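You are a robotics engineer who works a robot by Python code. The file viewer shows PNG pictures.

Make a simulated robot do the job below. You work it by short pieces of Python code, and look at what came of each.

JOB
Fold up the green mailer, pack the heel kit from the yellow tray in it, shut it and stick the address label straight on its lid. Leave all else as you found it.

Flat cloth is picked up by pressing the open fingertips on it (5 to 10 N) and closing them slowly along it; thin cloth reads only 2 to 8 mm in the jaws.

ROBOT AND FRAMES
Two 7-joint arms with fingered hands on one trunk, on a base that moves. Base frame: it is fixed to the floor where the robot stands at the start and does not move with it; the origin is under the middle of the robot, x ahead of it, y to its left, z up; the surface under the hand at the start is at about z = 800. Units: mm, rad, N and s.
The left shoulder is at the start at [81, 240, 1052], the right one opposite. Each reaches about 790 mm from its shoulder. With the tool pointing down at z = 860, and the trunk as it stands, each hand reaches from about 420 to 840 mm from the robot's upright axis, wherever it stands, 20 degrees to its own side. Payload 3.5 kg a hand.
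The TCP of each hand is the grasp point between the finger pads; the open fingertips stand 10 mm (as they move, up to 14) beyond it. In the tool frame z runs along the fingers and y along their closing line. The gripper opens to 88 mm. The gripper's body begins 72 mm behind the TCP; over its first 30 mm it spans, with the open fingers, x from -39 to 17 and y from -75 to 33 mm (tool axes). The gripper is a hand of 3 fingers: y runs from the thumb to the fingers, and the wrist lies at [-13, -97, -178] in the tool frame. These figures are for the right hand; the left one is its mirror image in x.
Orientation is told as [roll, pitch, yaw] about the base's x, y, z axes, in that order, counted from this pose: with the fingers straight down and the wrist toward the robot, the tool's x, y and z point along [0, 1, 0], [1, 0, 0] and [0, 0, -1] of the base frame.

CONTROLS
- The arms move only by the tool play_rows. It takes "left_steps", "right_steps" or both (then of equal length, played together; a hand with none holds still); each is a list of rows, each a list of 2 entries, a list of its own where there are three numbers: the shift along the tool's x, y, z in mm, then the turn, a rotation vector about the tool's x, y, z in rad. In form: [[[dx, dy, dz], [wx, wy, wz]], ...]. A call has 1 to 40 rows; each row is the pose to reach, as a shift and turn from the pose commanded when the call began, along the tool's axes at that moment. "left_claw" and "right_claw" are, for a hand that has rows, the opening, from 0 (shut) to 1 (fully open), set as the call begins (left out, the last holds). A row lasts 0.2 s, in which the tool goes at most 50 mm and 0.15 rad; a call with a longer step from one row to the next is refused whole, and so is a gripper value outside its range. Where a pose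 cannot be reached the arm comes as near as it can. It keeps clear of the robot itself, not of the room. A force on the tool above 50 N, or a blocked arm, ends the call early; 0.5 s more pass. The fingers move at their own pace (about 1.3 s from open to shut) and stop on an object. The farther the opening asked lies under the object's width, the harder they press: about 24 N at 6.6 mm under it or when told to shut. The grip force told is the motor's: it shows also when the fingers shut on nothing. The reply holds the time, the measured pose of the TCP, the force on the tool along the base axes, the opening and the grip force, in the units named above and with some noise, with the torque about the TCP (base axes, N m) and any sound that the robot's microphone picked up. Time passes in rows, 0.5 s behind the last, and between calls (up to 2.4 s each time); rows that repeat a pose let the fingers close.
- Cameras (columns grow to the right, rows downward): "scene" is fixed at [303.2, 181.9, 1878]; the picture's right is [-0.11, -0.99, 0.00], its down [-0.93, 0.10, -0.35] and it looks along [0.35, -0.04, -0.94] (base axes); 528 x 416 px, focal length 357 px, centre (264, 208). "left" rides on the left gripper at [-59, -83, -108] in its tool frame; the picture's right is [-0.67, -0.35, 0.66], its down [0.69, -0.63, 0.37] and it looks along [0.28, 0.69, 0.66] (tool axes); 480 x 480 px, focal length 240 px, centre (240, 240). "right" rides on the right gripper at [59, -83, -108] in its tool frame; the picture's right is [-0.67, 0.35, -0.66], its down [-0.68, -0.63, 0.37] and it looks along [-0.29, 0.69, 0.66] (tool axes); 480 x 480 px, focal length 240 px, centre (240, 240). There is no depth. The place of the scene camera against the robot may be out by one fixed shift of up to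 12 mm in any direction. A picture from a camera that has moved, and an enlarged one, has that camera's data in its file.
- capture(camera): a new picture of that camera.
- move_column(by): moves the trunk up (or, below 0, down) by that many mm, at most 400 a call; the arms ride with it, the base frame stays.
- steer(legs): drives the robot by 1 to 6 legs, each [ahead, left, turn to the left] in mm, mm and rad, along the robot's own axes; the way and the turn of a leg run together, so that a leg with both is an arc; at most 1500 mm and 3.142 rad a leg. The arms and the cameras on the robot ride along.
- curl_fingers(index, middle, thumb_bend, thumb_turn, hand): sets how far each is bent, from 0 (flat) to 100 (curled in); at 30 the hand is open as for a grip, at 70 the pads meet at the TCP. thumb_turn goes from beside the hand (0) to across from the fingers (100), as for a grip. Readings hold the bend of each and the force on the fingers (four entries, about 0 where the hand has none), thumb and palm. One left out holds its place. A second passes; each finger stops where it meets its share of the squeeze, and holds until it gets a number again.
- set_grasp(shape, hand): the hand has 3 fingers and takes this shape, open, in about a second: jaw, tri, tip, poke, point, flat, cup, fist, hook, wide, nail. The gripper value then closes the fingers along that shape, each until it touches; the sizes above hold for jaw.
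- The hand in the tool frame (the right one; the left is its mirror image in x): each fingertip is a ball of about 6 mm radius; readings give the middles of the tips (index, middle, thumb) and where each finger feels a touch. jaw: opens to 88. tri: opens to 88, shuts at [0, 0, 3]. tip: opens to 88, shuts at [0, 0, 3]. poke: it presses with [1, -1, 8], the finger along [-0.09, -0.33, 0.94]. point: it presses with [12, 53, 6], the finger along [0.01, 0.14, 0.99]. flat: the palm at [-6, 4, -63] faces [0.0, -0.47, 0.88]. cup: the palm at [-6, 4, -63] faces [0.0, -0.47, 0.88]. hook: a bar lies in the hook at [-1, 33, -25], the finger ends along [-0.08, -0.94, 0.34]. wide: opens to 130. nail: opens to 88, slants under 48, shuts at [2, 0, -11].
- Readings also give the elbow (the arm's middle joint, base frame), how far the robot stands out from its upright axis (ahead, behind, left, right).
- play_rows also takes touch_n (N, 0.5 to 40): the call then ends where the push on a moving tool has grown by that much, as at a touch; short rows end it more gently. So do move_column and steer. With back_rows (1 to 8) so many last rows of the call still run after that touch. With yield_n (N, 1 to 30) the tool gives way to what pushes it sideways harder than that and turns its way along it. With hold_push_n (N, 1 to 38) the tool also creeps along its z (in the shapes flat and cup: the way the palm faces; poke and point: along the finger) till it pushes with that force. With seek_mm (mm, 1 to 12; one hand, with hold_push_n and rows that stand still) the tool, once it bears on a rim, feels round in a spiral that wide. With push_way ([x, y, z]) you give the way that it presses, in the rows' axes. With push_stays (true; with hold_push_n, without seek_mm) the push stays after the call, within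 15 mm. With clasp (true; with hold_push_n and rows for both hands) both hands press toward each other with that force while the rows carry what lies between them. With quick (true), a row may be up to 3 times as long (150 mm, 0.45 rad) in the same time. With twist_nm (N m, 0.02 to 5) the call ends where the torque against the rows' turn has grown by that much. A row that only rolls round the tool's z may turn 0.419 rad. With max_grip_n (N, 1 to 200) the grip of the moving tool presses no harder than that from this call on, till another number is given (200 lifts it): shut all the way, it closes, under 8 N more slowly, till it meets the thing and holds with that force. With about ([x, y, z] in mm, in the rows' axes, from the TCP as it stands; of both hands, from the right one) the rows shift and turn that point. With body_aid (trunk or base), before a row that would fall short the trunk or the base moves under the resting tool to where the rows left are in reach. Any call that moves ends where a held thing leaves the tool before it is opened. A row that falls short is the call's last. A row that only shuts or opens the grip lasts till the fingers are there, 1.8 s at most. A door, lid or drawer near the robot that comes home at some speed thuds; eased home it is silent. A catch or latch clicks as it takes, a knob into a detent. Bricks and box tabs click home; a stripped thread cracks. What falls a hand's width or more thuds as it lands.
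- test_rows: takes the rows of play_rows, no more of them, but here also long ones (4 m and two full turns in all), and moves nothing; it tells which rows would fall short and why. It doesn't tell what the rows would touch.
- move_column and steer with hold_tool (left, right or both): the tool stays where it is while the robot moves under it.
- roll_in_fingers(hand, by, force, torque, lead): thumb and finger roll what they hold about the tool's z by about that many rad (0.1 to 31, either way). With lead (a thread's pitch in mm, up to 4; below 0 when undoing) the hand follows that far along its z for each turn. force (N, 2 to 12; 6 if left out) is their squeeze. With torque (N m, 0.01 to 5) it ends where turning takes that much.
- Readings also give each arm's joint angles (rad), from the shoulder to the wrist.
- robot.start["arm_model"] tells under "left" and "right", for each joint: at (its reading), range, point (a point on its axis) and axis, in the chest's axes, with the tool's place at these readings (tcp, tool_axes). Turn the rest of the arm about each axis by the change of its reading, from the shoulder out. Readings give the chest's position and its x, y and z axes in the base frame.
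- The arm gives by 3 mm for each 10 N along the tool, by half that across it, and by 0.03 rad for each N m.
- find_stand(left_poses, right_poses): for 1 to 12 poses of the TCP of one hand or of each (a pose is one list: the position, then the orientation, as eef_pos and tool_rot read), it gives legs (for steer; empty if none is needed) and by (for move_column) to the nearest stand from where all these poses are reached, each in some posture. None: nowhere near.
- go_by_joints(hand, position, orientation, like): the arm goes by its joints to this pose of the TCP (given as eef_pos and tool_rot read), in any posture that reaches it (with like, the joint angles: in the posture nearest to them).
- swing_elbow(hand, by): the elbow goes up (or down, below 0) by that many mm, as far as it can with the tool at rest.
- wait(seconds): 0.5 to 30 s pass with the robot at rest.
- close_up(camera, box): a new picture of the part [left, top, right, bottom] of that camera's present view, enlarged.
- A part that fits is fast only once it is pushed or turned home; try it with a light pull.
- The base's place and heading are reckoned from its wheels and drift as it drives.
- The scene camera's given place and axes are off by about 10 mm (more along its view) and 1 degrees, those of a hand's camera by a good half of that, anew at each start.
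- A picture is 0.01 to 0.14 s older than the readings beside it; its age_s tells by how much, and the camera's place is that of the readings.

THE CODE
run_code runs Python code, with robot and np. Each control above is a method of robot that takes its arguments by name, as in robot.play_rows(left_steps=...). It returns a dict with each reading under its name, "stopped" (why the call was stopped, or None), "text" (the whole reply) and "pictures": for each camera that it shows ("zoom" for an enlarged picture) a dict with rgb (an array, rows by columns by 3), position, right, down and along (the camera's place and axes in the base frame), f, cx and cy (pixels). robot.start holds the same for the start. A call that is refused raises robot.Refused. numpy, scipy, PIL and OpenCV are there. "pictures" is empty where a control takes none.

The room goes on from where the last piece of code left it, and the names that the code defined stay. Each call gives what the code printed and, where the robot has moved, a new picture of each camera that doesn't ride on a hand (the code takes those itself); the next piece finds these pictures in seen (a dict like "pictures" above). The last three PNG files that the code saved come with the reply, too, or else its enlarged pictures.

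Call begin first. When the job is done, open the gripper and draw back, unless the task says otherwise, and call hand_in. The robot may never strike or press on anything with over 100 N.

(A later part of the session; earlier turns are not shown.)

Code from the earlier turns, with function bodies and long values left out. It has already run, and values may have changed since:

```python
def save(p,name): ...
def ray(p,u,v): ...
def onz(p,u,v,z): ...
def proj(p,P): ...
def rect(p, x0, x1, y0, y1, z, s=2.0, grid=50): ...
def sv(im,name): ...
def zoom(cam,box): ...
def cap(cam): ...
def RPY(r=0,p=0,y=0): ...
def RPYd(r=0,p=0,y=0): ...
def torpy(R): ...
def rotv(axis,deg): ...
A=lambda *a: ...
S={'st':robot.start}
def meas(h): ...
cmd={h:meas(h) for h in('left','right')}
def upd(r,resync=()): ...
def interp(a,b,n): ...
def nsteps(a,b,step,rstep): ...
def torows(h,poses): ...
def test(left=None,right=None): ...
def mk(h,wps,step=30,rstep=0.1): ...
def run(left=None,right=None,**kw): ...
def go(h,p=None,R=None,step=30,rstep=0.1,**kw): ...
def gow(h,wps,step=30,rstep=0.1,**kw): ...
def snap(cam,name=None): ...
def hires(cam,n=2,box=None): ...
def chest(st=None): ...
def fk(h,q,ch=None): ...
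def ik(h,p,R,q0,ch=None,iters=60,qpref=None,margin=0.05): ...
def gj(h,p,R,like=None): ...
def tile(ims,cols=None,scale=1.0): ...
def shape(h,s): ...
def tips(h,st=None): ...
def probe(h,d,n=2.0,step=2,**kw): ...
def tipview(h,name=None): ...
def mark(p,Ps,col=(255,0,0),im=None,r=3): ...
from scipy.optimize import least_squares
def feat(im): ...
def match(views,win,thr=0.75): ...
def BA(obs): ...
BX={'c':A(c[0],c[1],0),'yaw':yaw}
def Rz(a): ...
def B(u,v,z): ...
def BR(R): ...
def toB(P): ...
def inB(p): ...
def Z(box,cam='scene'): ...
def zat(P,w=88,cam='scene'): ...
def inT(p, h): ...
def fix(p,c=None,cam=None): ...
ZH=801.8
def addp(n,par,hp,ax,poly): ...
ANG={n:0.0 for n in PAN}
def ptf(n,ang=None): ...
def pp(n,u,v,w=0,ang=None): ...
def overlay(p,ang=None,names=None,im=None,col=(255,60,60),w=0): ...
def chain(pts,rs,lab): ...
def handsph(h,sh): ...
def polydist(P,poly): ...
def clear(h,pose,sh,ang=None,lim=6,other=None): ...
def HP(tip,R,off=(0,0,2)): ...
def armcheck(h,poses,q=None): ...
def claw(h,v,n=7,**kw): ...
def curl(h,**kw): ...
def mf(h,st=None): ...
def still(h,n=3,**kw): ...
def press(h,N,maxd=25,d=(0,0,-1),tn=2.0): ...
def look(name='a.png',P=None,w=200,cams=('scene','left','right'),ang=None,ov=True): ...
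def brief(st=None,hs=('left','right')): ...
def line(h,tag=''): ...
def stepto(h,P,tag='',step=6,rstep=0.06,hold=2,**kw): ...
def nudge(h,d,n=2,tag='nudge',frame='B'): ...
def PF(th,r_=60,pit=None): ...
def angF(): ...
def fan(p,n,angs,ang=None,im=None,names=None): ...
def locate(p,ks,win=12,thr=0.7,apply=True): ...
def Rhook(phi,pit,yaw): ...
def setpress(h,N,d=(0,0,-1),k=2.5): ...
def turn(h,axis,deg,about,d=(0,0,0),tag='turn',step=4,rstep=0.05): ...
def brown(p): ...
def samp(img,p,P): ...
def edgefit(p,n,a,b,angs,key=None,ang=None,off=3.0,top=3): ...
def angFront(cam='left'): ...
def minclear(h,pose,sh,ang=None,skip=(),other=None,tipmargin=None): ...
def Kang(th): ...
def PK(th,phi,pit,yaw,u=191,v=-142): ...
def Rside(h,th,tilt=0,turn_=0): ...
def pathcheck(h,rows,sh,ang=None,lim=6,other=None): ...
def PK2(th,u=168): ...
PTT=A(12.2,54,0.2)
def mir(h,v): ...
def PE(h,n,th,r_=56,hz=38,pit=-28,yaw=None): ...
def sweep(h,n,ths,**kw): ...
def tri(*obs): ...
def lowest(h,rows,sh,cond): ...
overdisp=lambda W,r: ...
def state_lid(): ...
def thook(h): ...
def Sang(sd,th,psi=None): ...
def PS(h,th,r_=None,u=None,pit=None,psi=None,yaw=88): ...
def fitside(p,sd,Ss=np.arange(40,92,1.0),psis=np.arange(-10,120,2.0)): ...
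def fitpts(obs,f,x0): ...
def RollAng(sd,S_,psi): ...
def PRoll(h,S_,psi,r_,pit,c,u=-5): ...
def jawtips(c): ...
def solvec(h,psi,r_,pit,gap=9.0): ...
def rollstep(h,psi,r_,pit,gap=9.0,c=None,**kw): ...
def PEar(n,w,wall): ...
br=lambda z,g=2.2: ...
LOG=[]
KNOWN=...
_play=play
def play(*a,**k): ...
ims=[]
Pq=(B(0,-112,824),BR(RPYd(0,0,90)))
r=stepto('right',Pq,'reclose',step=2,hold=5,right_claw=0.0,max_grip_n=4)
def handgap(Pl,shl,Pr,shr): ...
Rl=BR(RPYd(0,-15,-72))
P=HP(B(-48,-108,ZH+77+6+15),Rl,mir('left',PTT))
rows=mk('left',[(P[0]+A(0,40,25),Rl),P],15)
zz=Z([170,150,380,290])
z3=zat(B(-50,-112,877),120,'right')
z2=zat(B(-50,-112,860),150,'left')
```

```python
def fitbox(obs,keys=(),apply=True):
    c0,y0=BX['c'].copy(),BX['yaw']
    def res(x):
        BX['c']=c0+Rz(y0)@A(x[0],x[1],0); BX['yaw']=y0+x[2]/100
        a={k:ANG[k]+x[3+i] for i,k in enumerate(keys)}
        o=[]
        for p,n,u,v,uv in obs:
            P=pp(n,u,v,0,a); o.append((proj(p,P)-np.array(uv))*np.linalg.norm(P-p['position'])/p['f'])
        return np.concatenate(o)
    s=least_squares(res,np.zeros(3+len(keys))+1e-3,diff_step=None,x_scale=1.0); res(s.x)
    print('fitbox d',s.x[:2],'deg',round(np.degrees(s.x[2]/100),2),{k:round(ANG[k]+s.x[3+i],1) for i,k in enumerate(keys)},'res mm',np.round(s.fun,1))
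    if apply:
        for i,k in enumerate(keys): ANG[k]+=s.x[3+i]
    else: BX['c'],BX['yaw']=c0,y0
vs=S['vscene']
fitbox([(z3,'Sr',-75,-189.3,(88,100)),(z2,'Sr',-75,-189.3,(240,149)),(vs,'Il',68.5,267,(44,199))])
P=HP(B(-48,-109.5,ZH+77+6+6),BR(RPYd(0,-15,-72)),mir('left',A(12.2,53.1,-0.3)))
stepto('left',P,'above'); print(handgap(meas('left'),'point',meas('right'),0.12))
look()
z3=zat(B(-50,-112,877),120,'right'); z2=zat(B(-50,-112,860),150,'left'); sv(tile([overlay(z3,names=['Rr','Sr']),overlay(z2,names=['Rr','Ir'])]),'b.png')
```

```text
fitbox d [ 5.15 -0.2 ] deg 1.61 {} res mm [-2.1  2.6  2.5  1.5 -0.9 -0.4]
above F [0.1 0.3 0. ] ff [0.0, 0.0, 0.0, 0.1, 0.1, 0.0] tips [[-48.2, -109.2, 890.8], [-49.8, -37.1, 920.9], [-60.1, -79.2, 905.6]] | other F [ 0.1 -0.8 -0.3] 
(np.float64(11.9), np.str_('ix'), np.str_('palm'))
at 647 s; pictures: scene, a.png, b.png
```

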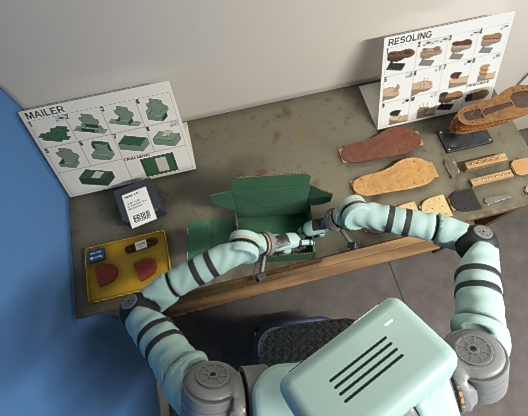

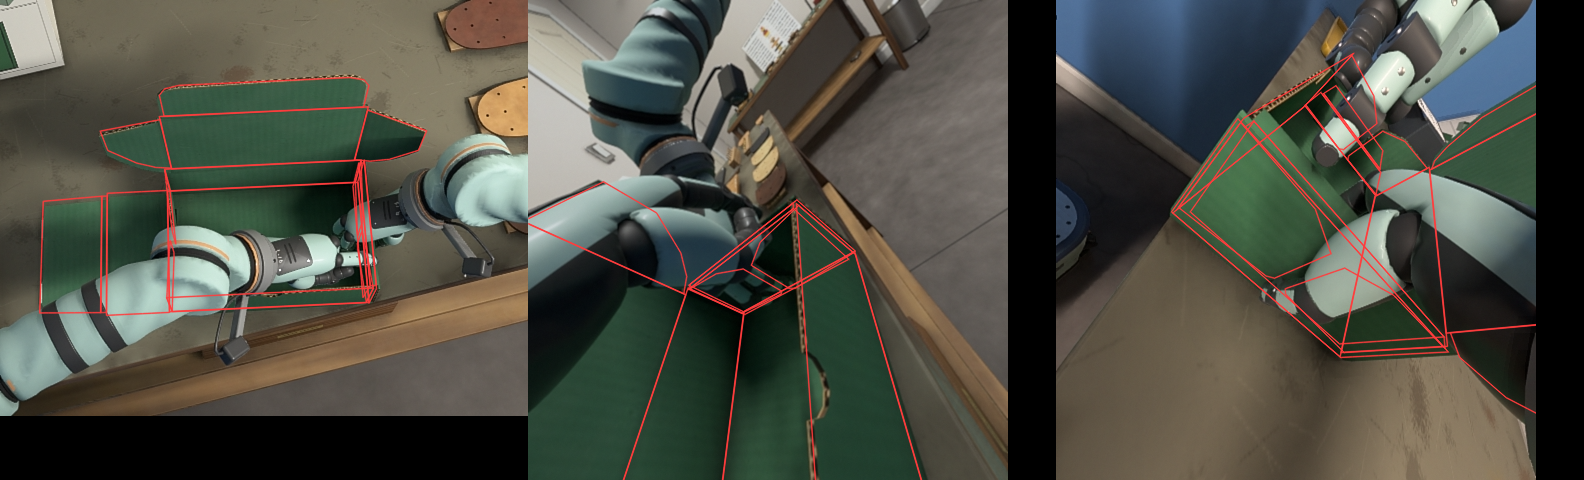

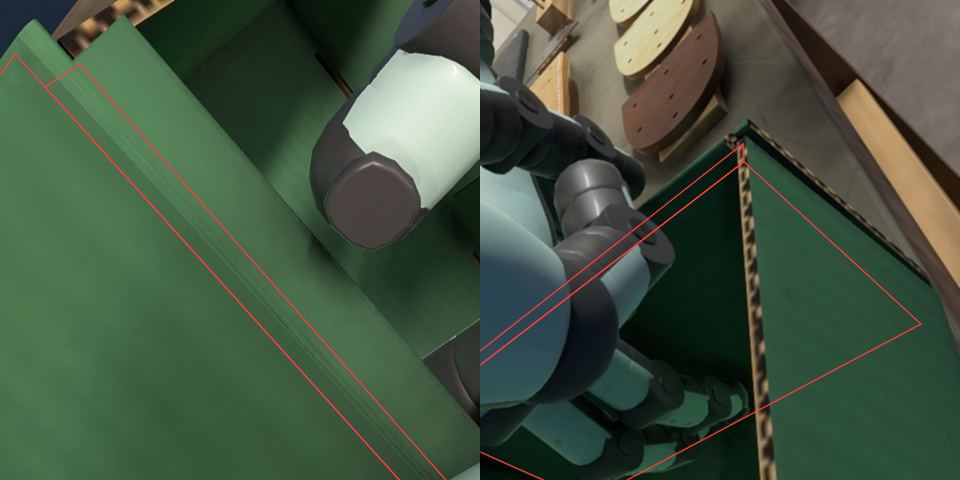

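```python
nudge('left',[0,-2.5,0])
for i in range(12):
    r=nudge('left',[0,0,-1.5],n=2,tag=str(i))
    if mf('left')[2]>16: break
print(r.get('left_touch'))
z3=zat(B(-50,-112,877),120,'right'); z2=zat(B(0,-108,812),100,'left'); sv(tile([z3['rgb'],br(z2)]),'b.png')
```

```text
nudge F [0.2 0.2 0.1] ff [0.0, 0.0, 0.1, 0.0, 0.1, 0.1] tips [[-46.2, -113.3, 891.4], [-47.8, -41.1, 921.5], [-58.2, -83.3, 906.2]] | other F [-0.4 -0.5 -0.5] 
0 F [ 0.1 -0.3 -0.3] ff [0.0, 0.0, 0.0, 0.1, 0.0, 0.0] tips [[-47.6, -113.6, 888.2], [-49.2, -41.4, 918.3], [-59.6, -83.6, 903.0]] | other F [-0.2  0.  -0.4] 
1 F [-0.5 -0.1  0.3] ff [0.0, 0.1, 0.0, 0.1, 0.0, 0.0] tips [[-48.2, -112.4, 887.4], [-49.9, -40.3, 917.5], [-60.3, -82.4, 902.2]] | other F [-0.1  0.  -0.6] 
2 F [-0.2  0.1  0.7] ff [0.7, 0.1, 0.1, 0.0, 0.0, 0.0] tips [[-46.0, -112.1, 887.1], [-47.6, -39.9, 917.2], [-58.0, -82.1, 901.9]] | other F [-0.4  0.2 -1. ] 
3 F [-0.4  0.2  1.8] ff [1.6, 0.1, 0.1, 0.1, 0.0, 0.0] tips [[-46.8, -112.6, 883.4], [-49.4, -40.8, 914.3], [-59.8, -82.9, 899.0]] | other F [ 0.5  0.3 -2.6] 
4 F [-0.4 -0.6  2.4] ff [2.2, 0.0, 0.0, 0.0, 0.0, 0.1] tips [[-47.8, -112.1, 884.3], [-49.6, -39.9, 914.5], [-60.1, -82.1, 899.4]] | other F [ 0.   0.2 -2.4] 
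5 F [-0.3 -0.7  3.2] ff [3.1, 0.0, 0.0, 0.0, 0.0, 0.0] tips [[-47.5, -113.3, 882.6], [-49.2, -41.0, 912.7], [-59.7, -83.2, 897.6]] | other F [ 0.4  0.7 -2.9] 
6 F [-0.6 -0.3  3.7] ff [3.7, 0.1, 0.0, 0.0, 0.0, 0.0] tips [[-48.5, -113.6, 882.8], [-49.7, -40.4, 912.1], [-60.1, -82.6, 897.0]] | other F [ 0.8  0.4 -3. ] 
7 F [-0.1 -1.5  5.1] ff [5.5, 0.1, 0.0, 0.0, 0.0, 0.1] tips [[-47.8, -111.9, 882.6], [-49.8, -40.5, 911.6], [-60.1, -82.8, 896.7]] | other F [ 0.1  1.6 -3.3] 
8 F [ 0.5 -0.6  7. ] ff [6.9, 0.0, 0.0, 0.0, 0.0, 0.0] tips [[-47.3, -113.7, 881.7], [-50.0, -40.6, 911.2], [-60.3, -82.9, 896.3]] | other F [ 0.   0.9 -2.9] 
9 F [ 0.3 -1.4  9.4] ff [9.2, 0.0, 0.0, 0.0, 0.1, 0.0] tips [[-47.0, -113.5, 881.1], [-49.5, -40.4, 909.6], [-59.9, -82.8, 894.8]] | other F [-0.3  1.1 -2.6] 
10 F [ 0.8 -1.3 10.5] ff [10.1, 0.1, 0.0, 0.0, 0.0, 0.0] tips [[-47.2, -114.4, 879.8], [-49.9, -41.2, 908.0], [-60.2, -83.6, 893.4]] | other F [ 0.1  1.2 -2.2] 
11 F [ 1.2 -2.1 12.1] ff [12.6, 0.0, 0.0, 0.0, 0.0, 0.0] tips [[-47.1, -114.5, 879.8], [-50.0, -41.2, 907.6], [-60.2, -83.7, 893.2]] | other F [ 0.5  1.2 -2. ] 
[[-10.6, 52.2, 0.7], None, None]
at 658 s; pictures: scene, b.png
```

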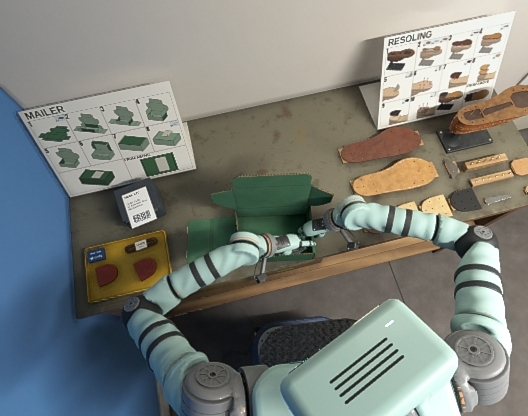

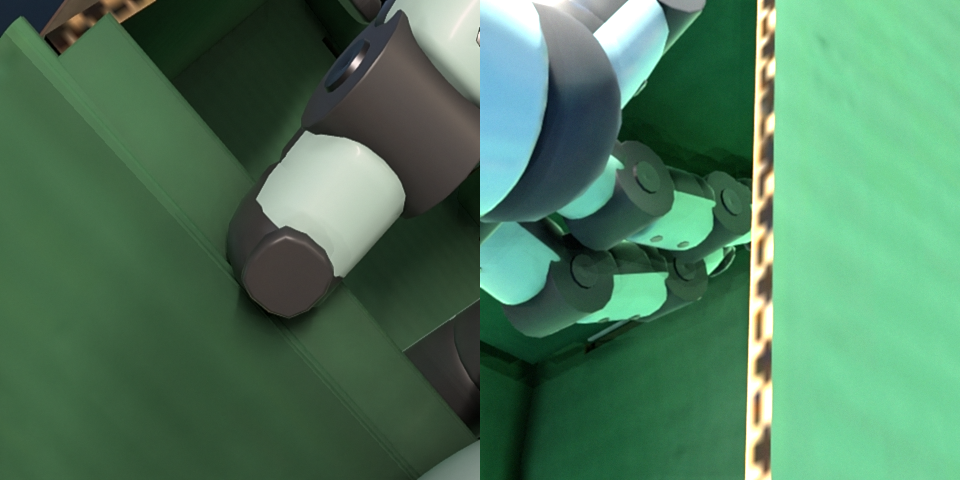

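```python
nudge('right',[0,0,-2])
nudge('left',[0,0,13]); 
t=toB(tips('left'))[0]; print(t)
nudge('left',[0,-107-t[1],0])
line('right')
for i in range(12):
    r=nudge('left',[0,0.3,-1.5],n=2,tag=str(i))
    if mf('left')[2]>14: break
print(r.get('left_touch'))
z3=zat(B(-50,-112,877),120,'right'); z2=zat(B(35,-108,808),50,'left'); sv(tile([z3['rgb'],br(z2)]),'b.png')
```

```text
nudge F [0.8 0.7 0.5] ff [1.2, 2.7, 0.0, 0.1, 2.9, 0.0] tips [[-15.6, -104.0, 817.4], [-1.1, -104.1, 815.8], [-10.8, -122.4, 818.5]] | other F [ 1.7 -3.3 13.2] 
nudge F [ 0.7 -1.8  4.4] ff [5.5, 0.0, 0.0, 0.1, 0.1, 0.0] tips [[-48.1, -104.3, 882.9], [-48.8, -40.1, 917.2], [-59.3, -82.4, 902.1]] | other F [-0.7  1.9  0.1] 
[ -48.11 -104.28  882.88]
nudge F [-0.1  0.9  0.9] ff [0.0, 0.0, 0.0, 0.1, 0.0, 0.1] tips [[-48.8, -114.5, 883.8], [-50.1, -43.2, 914.6], [-60.6, -85.3, 899.1]] | other F [ 0.3 -1.   0.1] 
 F [ 0.4 -1.   0.1] ff [0.8, 2.3, 0.0, 0.0, 3.5, 0.1] tips [[-14.1, -104.0, 817.9], [-0.2, -103.8, 818.2], [-9.5, -122.9, 817.9]] | other F [-0.   0.9  0.9] 
0 F [-0.2  0.1 -0. ] ff [0.0, 0.0, 0.1, 0.1, 0.0, 0.1] tips [[-48.8, -113.1, 884.8], [-50.1, -41.4, 915.3], [-60.6, -83.5, 899.8]] | other F [-0.5 -0.6  0.6] 
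1 F [-0.  -0.2  0.2] ff [0.1, 0.1, 0.1, 0.0, 0.0, 0.0] tips [[-47.7, -115.2, 884.8], [-50.4, -42.3, 914.0], [-60.9, -84.4, 898.5]] | other F [-0.6  0.   0.6] 
2 F [-0.2  0.2  1.3] ff [1.7, 0.1, 0.1, 0.1, 0.0, 0.0] tips [[-48.5, -114.2, 883.0], [-50.3, -41.7, 913.8], [-60.7, -83.8, 898.4]] | other F [-0.1 -0.4  0.7] 
3 F [ 0.1 -0.3  2.9] ff [3.1, 0.1, 0.1, 0.0, 0.0, 0.0] tips [[-48.0, -115.7, 881.2], [-49.9, -43.1, 911.7], [-60.3, -85.3, 896.5]] | other F [-0.  -1.3  0.5] 
4 F [ 0.4 -1.   4.2] ff [4.6, 0.1, 0.0, 0.1, 0.0, 0.1] tips [[-48.0, -114.3, 880.9], [-49.6, -41.4, 910.1], [-60.0, -83.6, 895.0]] | other F [-0.2 -1.   0.6] 
5 F [-0.4 -1.   6.4] ff [6.6, 0.0, 0.1, 0.0, 0.1, 0.1] tips [[-47.5, -114.0, 880.8], [-49.2, -41.0, 909.6], [-59.5, -83.3, 894.7]] | other F [ 0.5 -0.9  0.2] 
6 F [-0.3 -2.4  8.7] ff [9.3, 0.1, 0.1, 0.1, 0.0, 0.0] tips [[-47.6, -115.6, 881.2], [-49.4, -42.4, 909.8], [-59.7, -84.8, 895.0]] | other F [ 0.6 -1.   0.3] 
7 F [ 0.2 -2.2 11.2] ff [11.3, 0.0, 0.0, 0.0, 0.1, 0.1] tips [[-47.2, -116.8, 880.3], [-49.2, -42.8, 909.4], [-59.7, -85.1, 894.8]] | other F [ 0.5 -0.6  0.2] 
8 F [-0.1 -4.  12.9] ff [13.4, 0.1, 0.1, 0.1, 0.1, 0.0] tips [[-48.1, -115.7, 879.0], [-50.0, -41.3, 907.1], [-60.4, -83.7, 892.7]] | other F [ 0.9 -0.3 -0. ] 
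9 F [ 0.  -3.5 14.5] ff [14.9, 0.0, 0.1, 0.1, 0.1, 0.1] tips [[-47.2, -117.2, 880.2], [-49.4, -42.5, 907.3], [-59.8, -85.0, 893.1]] | other F [ 0.8 -0.5 -0. ] 
[[-11.3, 53.2, 0.4], None, None]
at 671 s; pictures: scene, b.png
```

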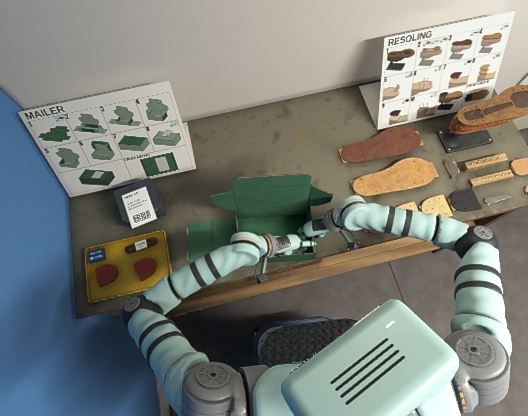

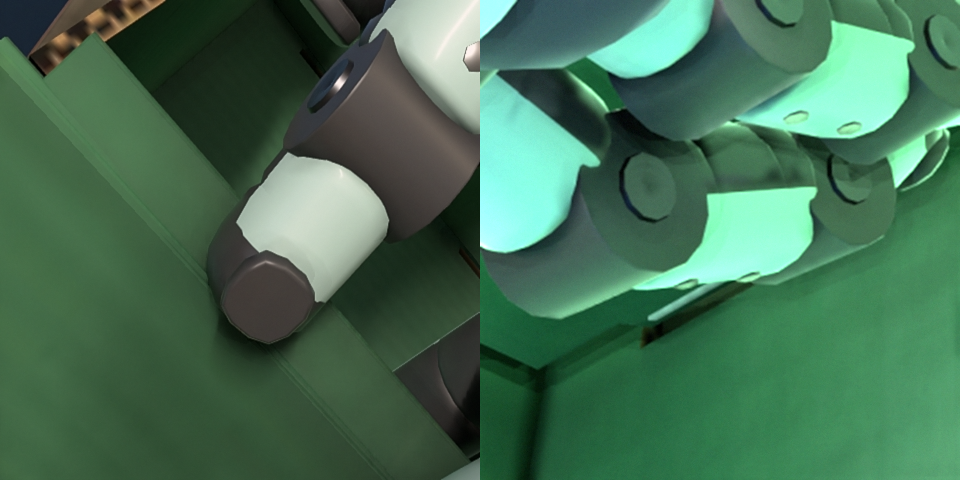

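```python
nudge('left',[0,0,26],n=4); still('left',4); line('left')
still('left',3); cmd['left']=meas('left')
t=toB(tips('left'))[0]; print(t,S['st']['left_fingertips'])
nudge('left',[0,-105.5-t[1],890-t[2]],n=3)
z3=zat(B(-50,-112,877),120,'right'); z4=zat(B(-50,-112,877),44); 
sv(tile([mark(z3,[B(-48,v,879) for v in(-104,-108,-112,-116,-120)]),mark(z4,[B(-65,v,879) for v in(-104,-108,-112,-116,-120)],r=1)]),'b.png')
```

```text
nudge F [0.1 0.1 0. ] ff [0.0, 0.0, 0.0, 0.1, 0.0, 0.1] tips [[-48.6, -108.7, 895.2], [-50.4, -38.3, 926.7], [-60.6, -80.4, 909.9]] | other F [0.  0.4 0.8] 
 F [ 0.1 -0.1  0.3] ff [0.0, 0.0, 0.0, 0.1, 0.1, 0.0] tips [[-48.7, -108.8, 895.1], [-50.6, -38.4, 926.6], [-60.8, -80.5, 909.8]] | other F [-0.2 -0.2  1. ] 
[ -48.64 -108.82  895.11] [[-11.5, 51.4, 0.3], [8.4, -5.7, -47.6], [-14.3, 25.6, -21.8]]
nudge F [-0.2 -0.1 -0.3] ff [0.0, 0.0, 0.0, 0.1, 0.0, 0.0] tips [[-47.4, -105.9, 891.0], [-49.3, -35.5, 922.5], [-59.5, -77.7, 905.7]] | other F [-0.5  0.2  0.9]
at 675 s; pictures: scene, b.png
```

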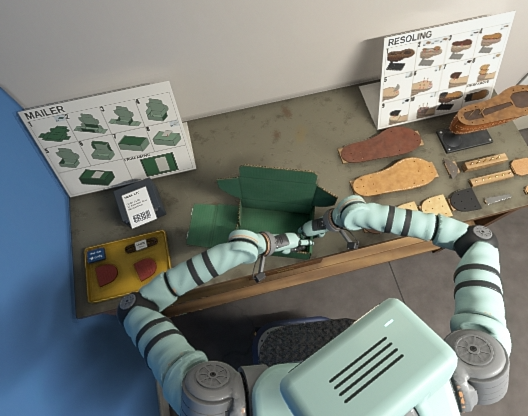

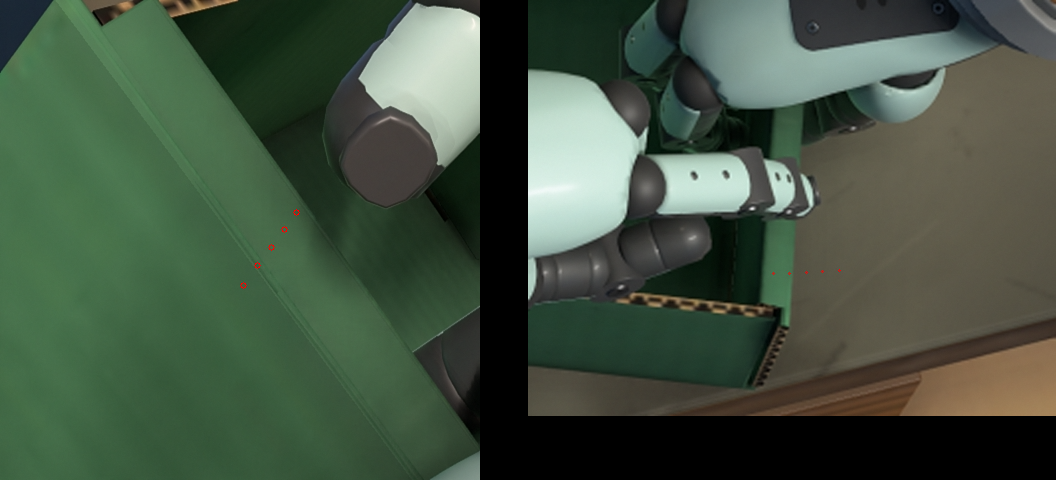

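```python
line('right'); print(S['st']['right_fingertips'],S['st']['right_ft_torque'],np.degrees(torpy(meas('right')[1])))
look(ov=False)
zz=Z([170,150,380,290]); sv(overlay(zz),'b.png')
```

```text
F [-0.6  0.1  0.9] ff [2.5, 0.8, 0.0, 0.0, 3.4, 0.0] tips [[-14.1, -102.2, 817.9], [1.2, -103.5, 817.4], [-8.6, -121.1, 818.0]] | other F [-0.2 -0.1 -0.3] 
[[5.2, 10.0, 3.1], [-10.1, 9.1, 3.6], [-0.7, -8.7, 3.0]] [0.0, 0.02, 0.01] [-0.23  0.   84.91]
at 675 s; pictures: a.png, b.png
```

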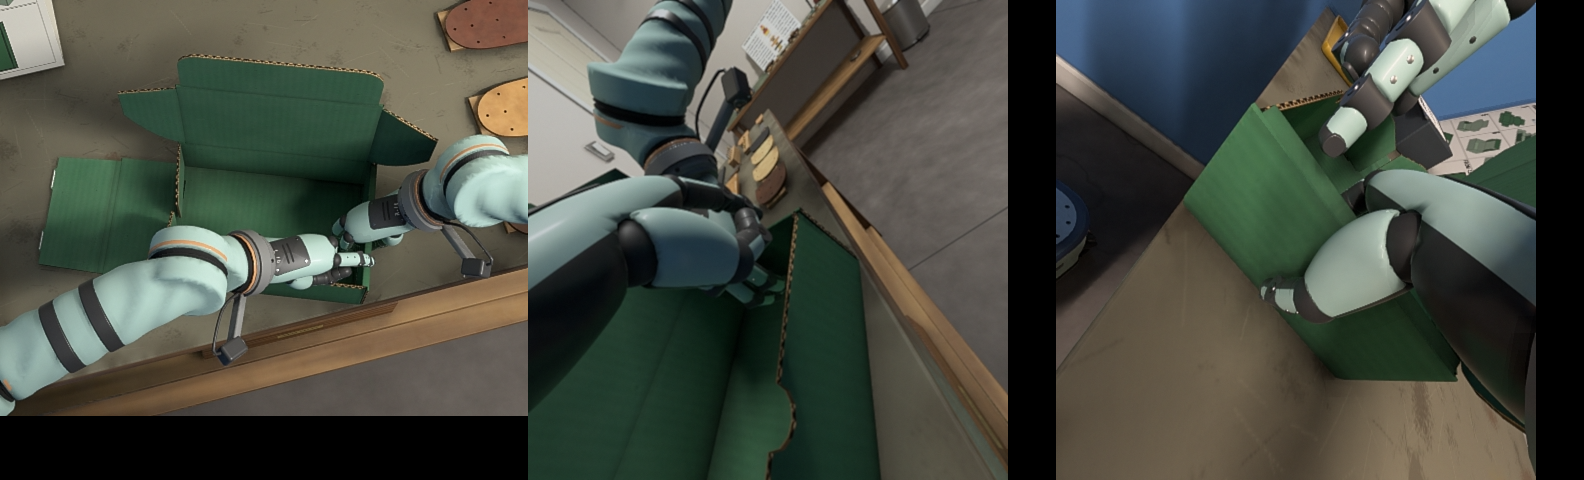

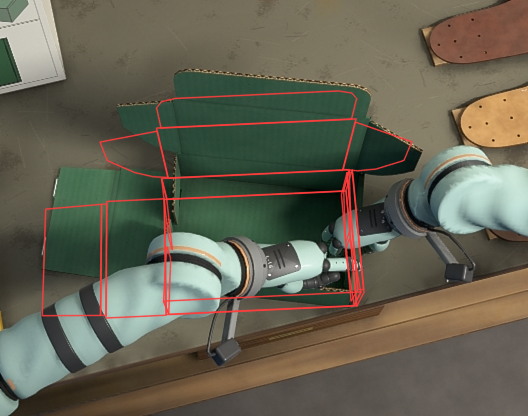

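```python
nudge('left',[0,25,35])
shape('left','poke'); upd(robot.wait(seconds=1.5)); print(S['st']['left_fingertips'])
piv=B(-8,-112,0); BX['yaw']-=np.radians(9); BX['c']=piv-Rz(BX['yaw'])@A(-8,-112,0)
zz=Z([170,150,380,290]); locate(zz,[0,1,4,5,17,18],10,0.55); locate(zz,[0,1,4,5,17,18],3,0.55); print(BX)
k,d,z_=state_lid(); print(k,d,angFront('scene'))
look()
z4=zat(B(-50,-112,877),44); sv(mark(z4,[B(-65,v,879) for v in(-104,-108,-112,-116,-120)],r=2),'b.png')
```

```text
nudge F [-0.1 -0.   0.2] ff [0.0, 0.1, 0.0, 0.0, 0.0, 0.0] tips [[-48.4, -81.7, 924.9], [-50.2, -11.3, 956.4], [-60.5, -53.5, 939.6]] | other F [-0.8 -0.2  1.2] 
poke [[-1.4, 5.6, 3.9], [8.2, -2.7, -37.0], [-9.4, 1.9, -32.6]] [66.0, 91.0, 100.0, 91.0] 0.1
[[-2.3, 0.1, 1.8], [7.9, -2.7, -38.4], [-4.9, -2.9, -34.2]]
locate n 3 d [-1.32 -1.64] deg -0.04 res [0.4 0.2 0.4]
locate n 3 d [0. 0.] deg 0.0 res [0. 0. 0.]
{'c': array([614.89, 122.79,   0.  ]), 'yaw': np.float64(-0.22192753125566034)}
(88.5, 0.045) (17.5, 0.029) (91.5, 0.042)
at 680 s; pictures: scene, a.png, b.png
```

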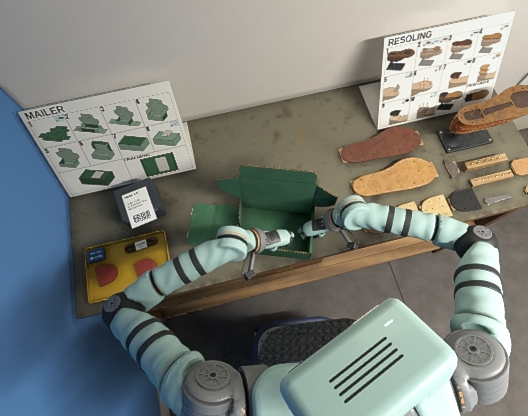

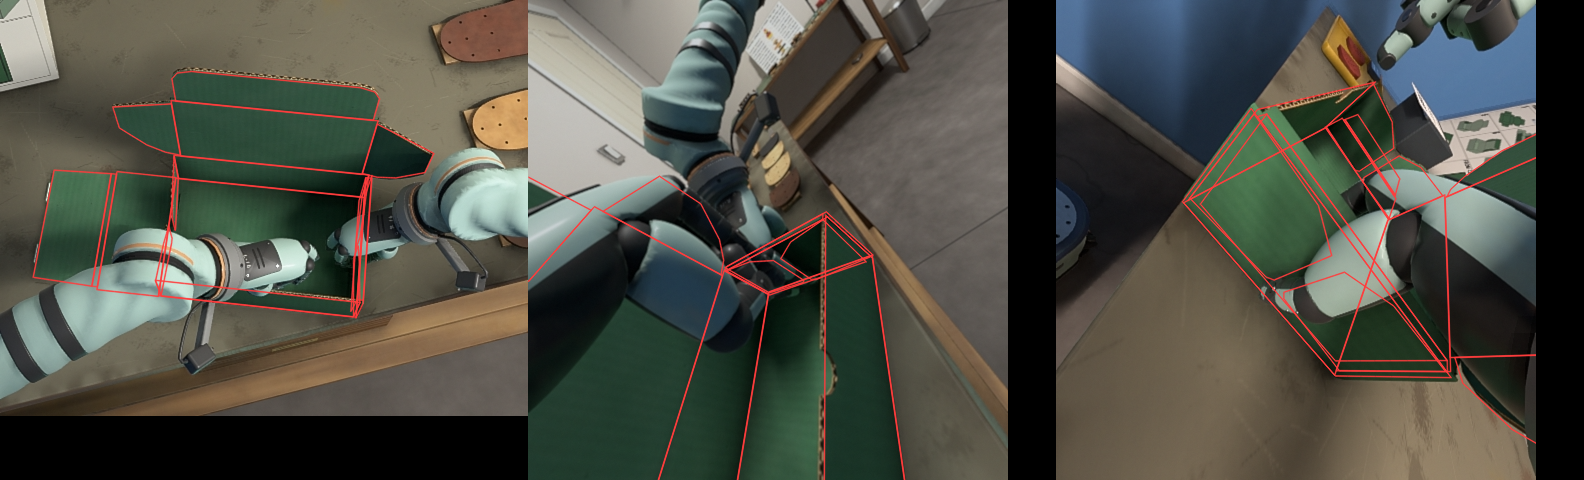

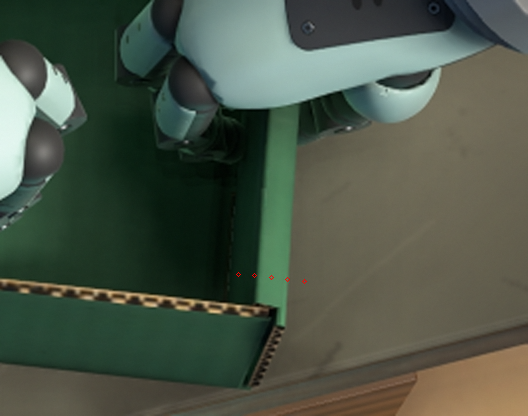

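```python
ANG['K']=88.5
PKL=A(-2.3,0.1,2)
for yaw in(-65,-55):
    P=HP(B(-52,-108.8,883),BR(RPYd(0,-20,yaw)),PKL); print(yaw,handgap(P,'poke',meas('right'),0.12),clear('left',P,'poke',lim=6),ik('left',*P,S['st']['left_joint angles'])[:2])
Rl=BR(RPYd(0,-20,-58))
P=HP(B(-52,-108.8,892),Rl,PKL)
rows=mk('left',[(P[0]+A(0,0,25),Rl),P],10); pathcheck('left',rows,'poke'); run(left=rows)
still('left',3); t=toB(tips('left'))[0]; nudge('left',[0,-108.8-t[1],0],n=3)
for i in range(14):
    r=nudge('left',[0,0,-1.2],n=2,tag=str(i))
    if mf('left')[2]>14: break
print(r.get('left_touch'))
z3=zat(B(-50,-112,877),120,'right'); z2=zat(B(35,-108,808),50,'left'); sv(tile([z3['rgb'],br(z2)]),'b.png')
```

```text
-65 (np.float64(4.4), np.str_('md'), np.str_('palm')) ['eFr:ix_tip 5.2', 'Sr:ix_tip 2.9', 'Rr:ix_tip -0.6', 'Ir:ix_tip 0.9'] (array([ 0.8 ,  0.73, -0.96,  2.02,  1.34, -0.82,  0.05]), np.float64(0.0005422576163208639))
-55 (np.float64(4.0), np.str_('md'), np.str_('palm')) ['eFr:ix_tip 5.2', 'Sr:ix_tip 3.0', 'Rr:ix_tip -0.5', 'Ir:ix_tip 0.9'] (array([ 0.73,  0.7 , -0.93,  2.1 ,  1.04, -0.9 ,  0.38]), np.float64(0.013835198546017766))
 path left 11 rows; close: [] ... 
  l p [542.3  28.4 893.8] rpy [  0.2 -20.1 -71. ] F [ 0.1 -0.2  0.5] op 0.1 g 0.0 ff [0.0, 0.0, 0.0, 0.0, 0.1, 0.0] el [401. 445. 990.] 
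nudge F [-0.2 -0.2 -0.1] ff [0.0, 0.0, 0.0, 0.0, 0.1, 0.0] tips [[-51.3, -108.9, 891.8], [-51.4, -89.6, 928.7], [-61.6, -97.4, 924.6]] | other F [-0.3 -0.1  0.4] 
0 F [-0.1 -0.1  0.5] ff [0.0, 0.0, 0.1, 0.1, 0.1, 0.0] tips [[-51.7, -107.7, 891.9], [-51.8, -88.4, 928.8], [-62.0, -96.3, 924.7]] | other F [-0.4  0.4  0.7] 
1 F [ 0.   0.1 -0.1] ff [0.0, 0.0, 0.0, 0.1, 0.1, 0.0] tips [[-51.8, -108.2, 890.2], [-51.9, -88.9, 927.1], [-62.1, -96.7, 923.0]] | other F [-0.3  0.4  0.7] 
2 F [-0.3  0.1  0.2] ff [0.1, 0.0, 0.1, 0.1, 0.0, 0.1] tips [[-51.8, -108.0, 889.8], [-51.9, -88.7, 926.7], [-62.1, -96.5, 922.6]] | other F [-0.3  0.4  0.9] 
3 F [-0.1 -0.1  0.1] ff [0.0, 0.0, 0.1, 0.1, 0.0, 0.0] tips [[-50.7, -108.0, 887.9], [-50.8, -88.7, 924.8], [-61.0, -96.5, 920.7]] | other F [-0.5  0.2  0.5] 
4 F [0.3 0.2 0.5] ff [0.0, 0.0, 0.0, 0.0, 0.0, 0.1] tips [[-52.0, -108.9, 886.7], [-52.1, -89.7, 923.6], [-62.3, -97.5, 919.5]] | other F [-0.5  0.2  1.4] 
5 F [-0.1 -0.2 -0.2] ff [0.1, 0.1, 0.0, 0.0, 0.0, 0.0] tips [[-51.8, -108.0, 887.1], [-51.9, -88.7, 924.0], [-62.1, -96.5, 919.9]] | other F [-0.3 -0.1  1. ] 
6 F [-0.3 -0.2  1. ] ff [0.7, 0.0, 0.0, 0.0, 0.0, 0.0] tips [[-52.3, -106.7, 884.9], [-52.4, -87.4, 921.8], [-62.7, -95.2, 917.7]] | other F [ 0.  -0.5  0.3] 
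7 F [-0.3  0.9  1.8] ff [1.7, 0.1, 0.0, 0.1, 0.0, 0.0] tips [[-51.7, -107.7, 884.1], [-52.7, -87.5, 921.3], [-62.9, -95.3, 917.2]] | other F [-0.1  0.2  0.7] 
8 F [ 0.1 -0.1  3.3] ff [3.2, 0.0, 0.0, 0.0, 0.0, 0.0] tips [[-51.5, -108.7, 884.9], [-52.5, -88.6, 922.1], [-62.7, -96.4, 918.0]] | other F [0.1 0.6 0.4] 
9 F [-0.5  0.6  6.2] ff [6.4, 0.0, 0.0, 0.1, 0.1, 0.0] tips [[-51.3, -109.1, 884.6], [-52.4, -88.9, 921.7], [-62.6, -96.7, 917.6]] | other F [ 0.5 -0.3  0.6] 
10 F [0.  0.3 8.5] ff [8.7, 0.0, 0.1, 0.0, 0.1, 0.0] tips [[-51.4, -109.0, 884.5], [-52.5, -88.8, 921.6], [-62.7, -96.6, 917.5]] | other F [ 0.2 -0.   0.6] 
11 F [-1.1 -1.5 10.3] ff [10.8, 0.0, 0.1, 0.0, 0.0, 0.0] tips [[-50.4, -108.6, 882.3], [-51.7, -89.2, 920.0], [-61.9, -97.1, 915.9]] | other F [1.  0.8 0.4] 
12 F [ 0.8 -0.4 13.1] ff [12.2, 0.1, 0.0, 0.1, 0.1, 0.0] tips [[-50.4, -108.6, 882.0], [-51.8, -89.3, 919.7], [-62.0, -97.1, 915.6]] | other F [ 0.1  0.1 -0. ] 
13 F [ 0.6 -0.3 15.3] ff [14.7, 0.0, 0.1, 0.0, 0.0, 0.0] tips [[-51.6, -109.5, 881.9], [-53.0, -89.0, 918.9], [-63.1, -96.9, 914.9]] | other F [ 0.5 -0.1 -0.6] 
[[1.2, 1.1, 6.9], None, None]
at 695 s; pictures: scene, b.png
```

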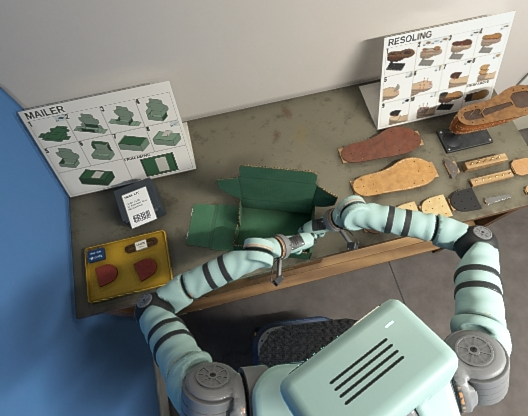

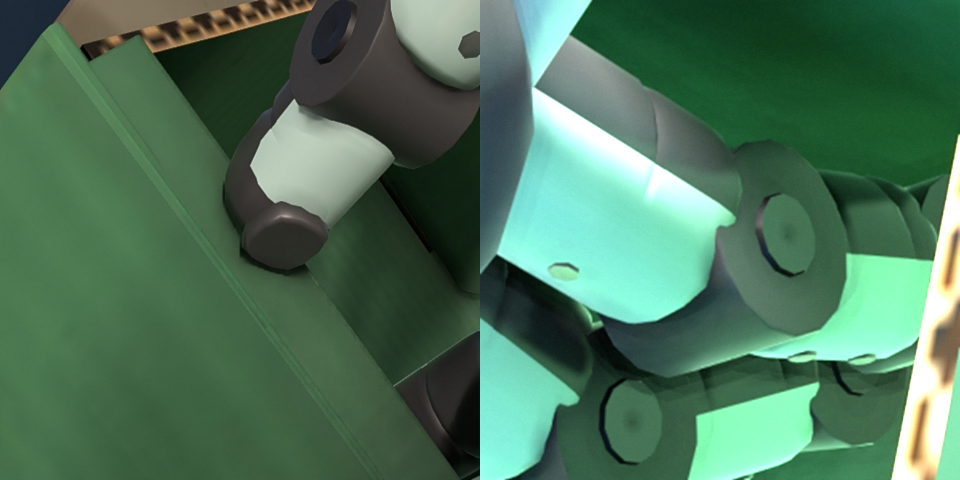

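```python
r=stepto('right',cmd['right'],'sq',hold=5,right_claw=0.0,max_grip_n=12); print(r['right_opening'],r['right_grip_force'])
for i in range(3):
    r=nudge('left',[0,0,-1.2],n=2,tag=str(i))
z3=zat(B(-60,-112,877),90,'right'); z4=zat(B(0,-108,830),60); z2=zat(B(0,-108,808),120,'left'); sv(tile([z3['rgb'],br(z4),br(z2)]),'b.png')
```

```text
sq F [ 0.6  0.  -0.8] ff [7.4, 2.9, 0.1, 0.0, 10.4, 0.0] tips [[-14.1, -103.0, 817.1], [-0.1, -102.4, 818.0], [-6.9, -119.7, 818.3]] | other F [ 0.6 -0.4 15.2] 
7.4 11.8
0 F [-0.8 -0.4 18.2] ff [17.8, 0.0, 0.1, 0.0, 0.0, 0.0] tips [[-52.2, -109.0, 880.5], [-52.8, -89.3, 918.8], [-63.0, -97.1, 914.8]] | other F [ 1.8 -0.1 -0.9] 
1 F [ 0.2 -0.1 20.3] ff [19.6, 0.0, 0.0, 0.0, 0.1, 0.0] tips [[-52.1, -108.3, 882.4], [-52.9, -88.7, 919.7], [-63.1, -96.5, 915.6]] | other F [ 2.4 -0.5 -2. ] 
2 F [ 0.6 -1.2 22.8] ff [22.0, 0.0, 0.1, 0.1, 0.1, 0.0] tips [[-52.6, -108.8, 880.9], [-53.4, -89.6, 918.4], [-63.6, -97.4, 914.3]] | other F [ 2.4  0.1 -2.4]
at 699 s; pictures: scene, b.png
```

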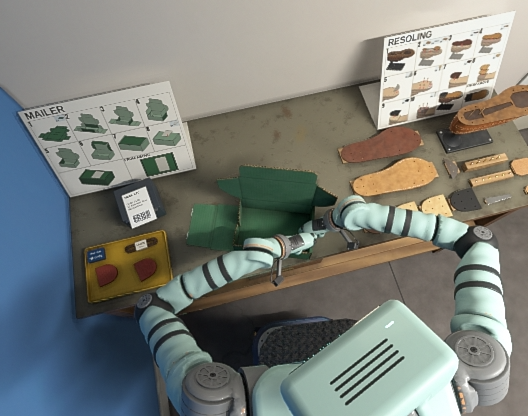

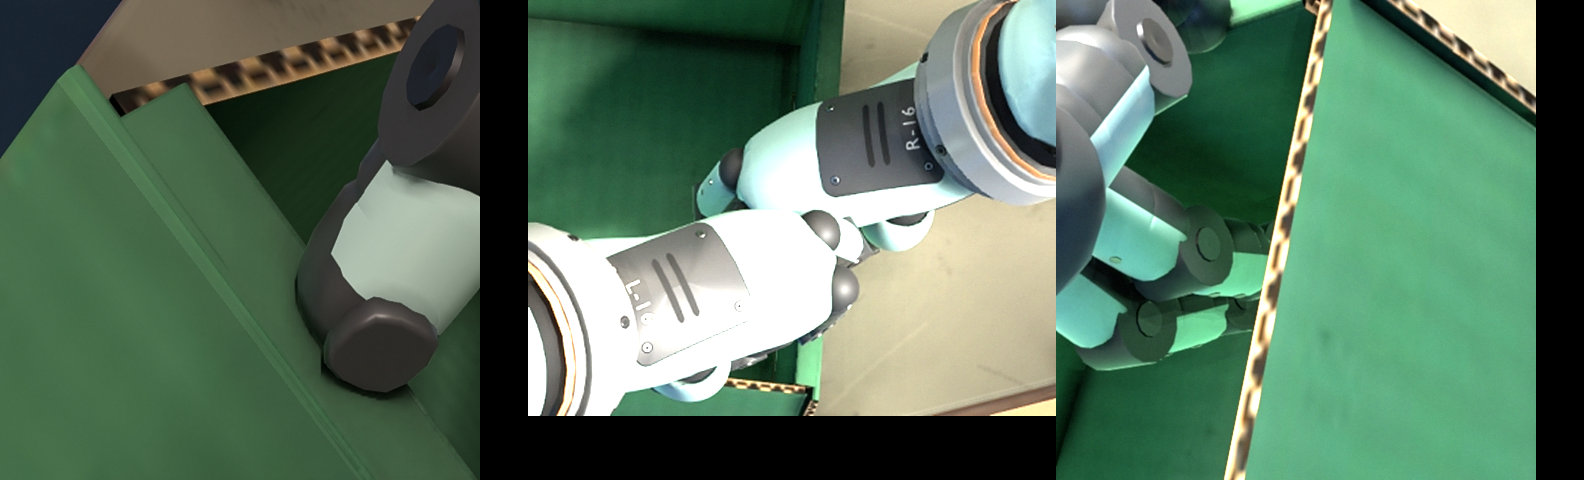

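```python
nudge('left',[0,0,8]); nudge('left',[-3,3,15]); 
go('left',B(-10,40,935),BR(RPYd(0,-5,-80)),step=15)
line('right')
z1=zat(B(-39,-107,805),50,'left'); z2=zat(B(39,-107,805),50,'left'); z3=zat(B(-60,-112,877),90,'right')
sv(tile([br(z1),br(z2),z3['rgb']]),'b.png')
look()
```

```text
nudge F [-1.5  0.   4.7] ff [3.7, 0.1, 0.0, 0.0, 0.0, 0.0] tips [[-49.8, -109.3, 881.5], [-52.2, -89.0, 919.2], [-62.4, -96.8, 915.2]] | other F [ 1.  -1.  -1.5] 
nudge F [-0.1  0.2 -0.1] ff [0.1, 0.0, 0.0, 0.0, 0.0, 0.2] tips [[-53.3, -106.5, 895.4], [-54.1, -86.3, 933.7], [-64.3, -94.1, 929.6]] | other F [ 0.3  0.  -0. ] 
  l p [614.  164.8 933.9] rpy [ -0.2  -5.4 -92.5] F [-0.6  0.   1.2] op 0.1 g 0.1 ff [0.1, 0.1, 0.1, 0.0, 0.0, 0.0] el [ 432.  488. 1103.] 
 F [-0.7  0.4  0.8] ff [8.7, 2.0, 0.1, 0.1, 10.8, 0.0] tips [[-14.8, -102.7, 817.3], [0.7, -101.5, 817.2], [-6.4, -118.2, 818.4]] | other F [-0.6  0.   1.2]
at 704 s; pictures: scene, b.png, a.png
```

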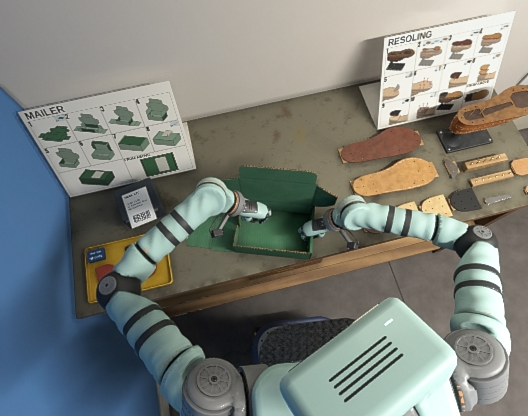

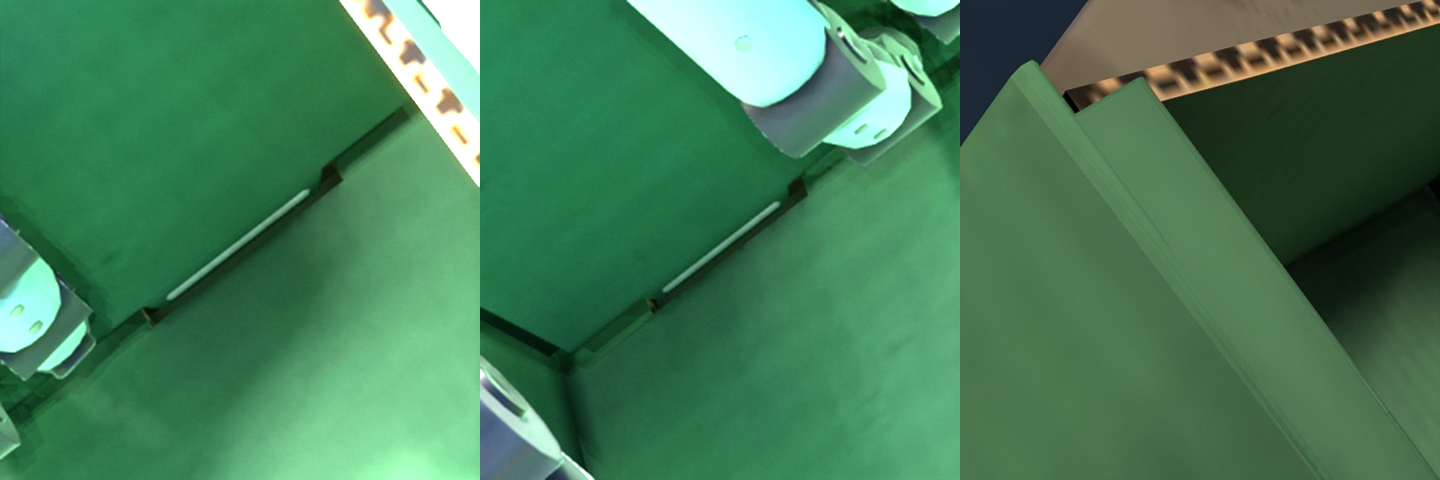

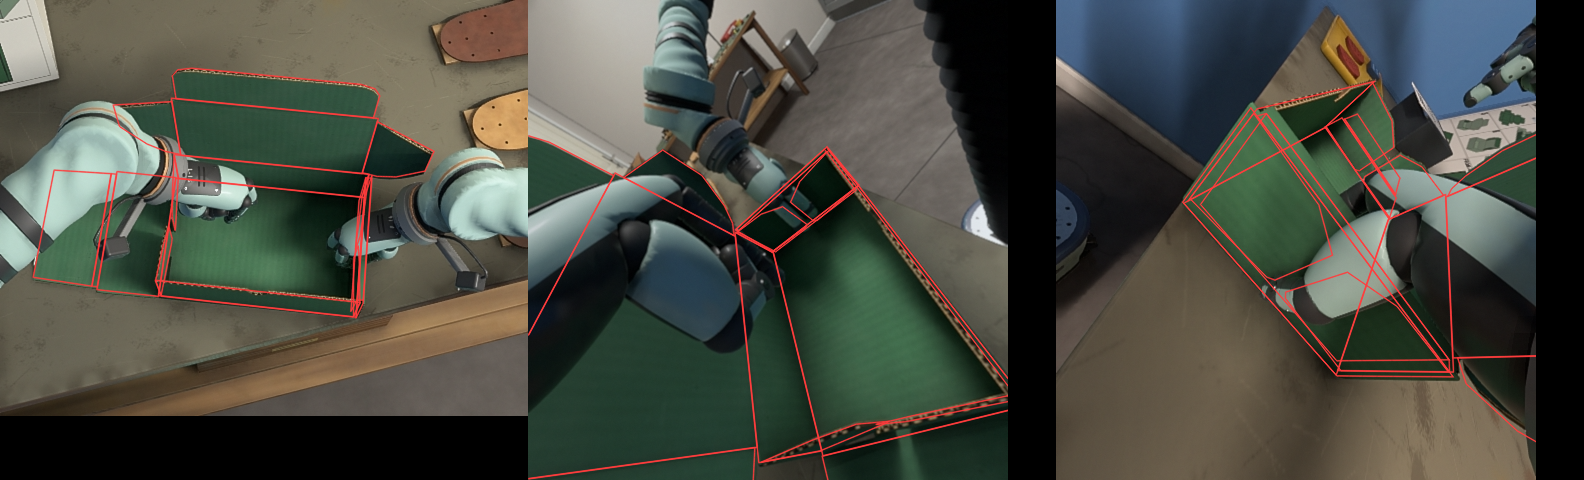

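```python
ims=[]
for c in(0.17,0.25,0.35):
    r=stepto('right',(cmd['right'][0]+Rz(BX['yaw'])@A(0,0.5,0),cmd['right'][1]),str(c),hold=4,right_claw=c); print(r['right_opening'],r.get('right_touch'))
    ims.append(br(zat(B(-39,-107,805),50,'left')))
    if c>0.2 and max(r['right_finger forces'])>0.25: break
sv(tile(ims),'b.png')
```

```text
0.17 F [0.2 0.3 0.4] ff [0.3, 0.1, 0.1, 0.1, 0.1, 0.0] tips [[-14.5, -97.4, 816.4], [-0.2, -96.8, 816.6], [-5.9, -122.2, 817.1]] | other F [-0.1 -0.1  0. ] 
13.3 None
0.25 F [ 0.3 -0.  -0.1] ff [0.0, 0.0, 0.0, 0.1, 0.1, 0.1] tips [[-14.8, -92.7, 817.7], [-1.0, -91.6, 817.2], [-6.4, -127.3, 816.7]] | other F [0.2 0.  0.2] 
20.6 None
0.35 F [-0.1  0.   0.2] ff [0.1, 0.1, 0.0, 0.0, 0.0, 0.1] tips [[-16.8, -88.1, 817.9], [-2.3, -87.8, 816.0], [-5.9, -131.0, 816.7]] | other F [ 0.2 -0.1  0.1] 
28.6 None
at 709 s; pictures: scene, b.png
```

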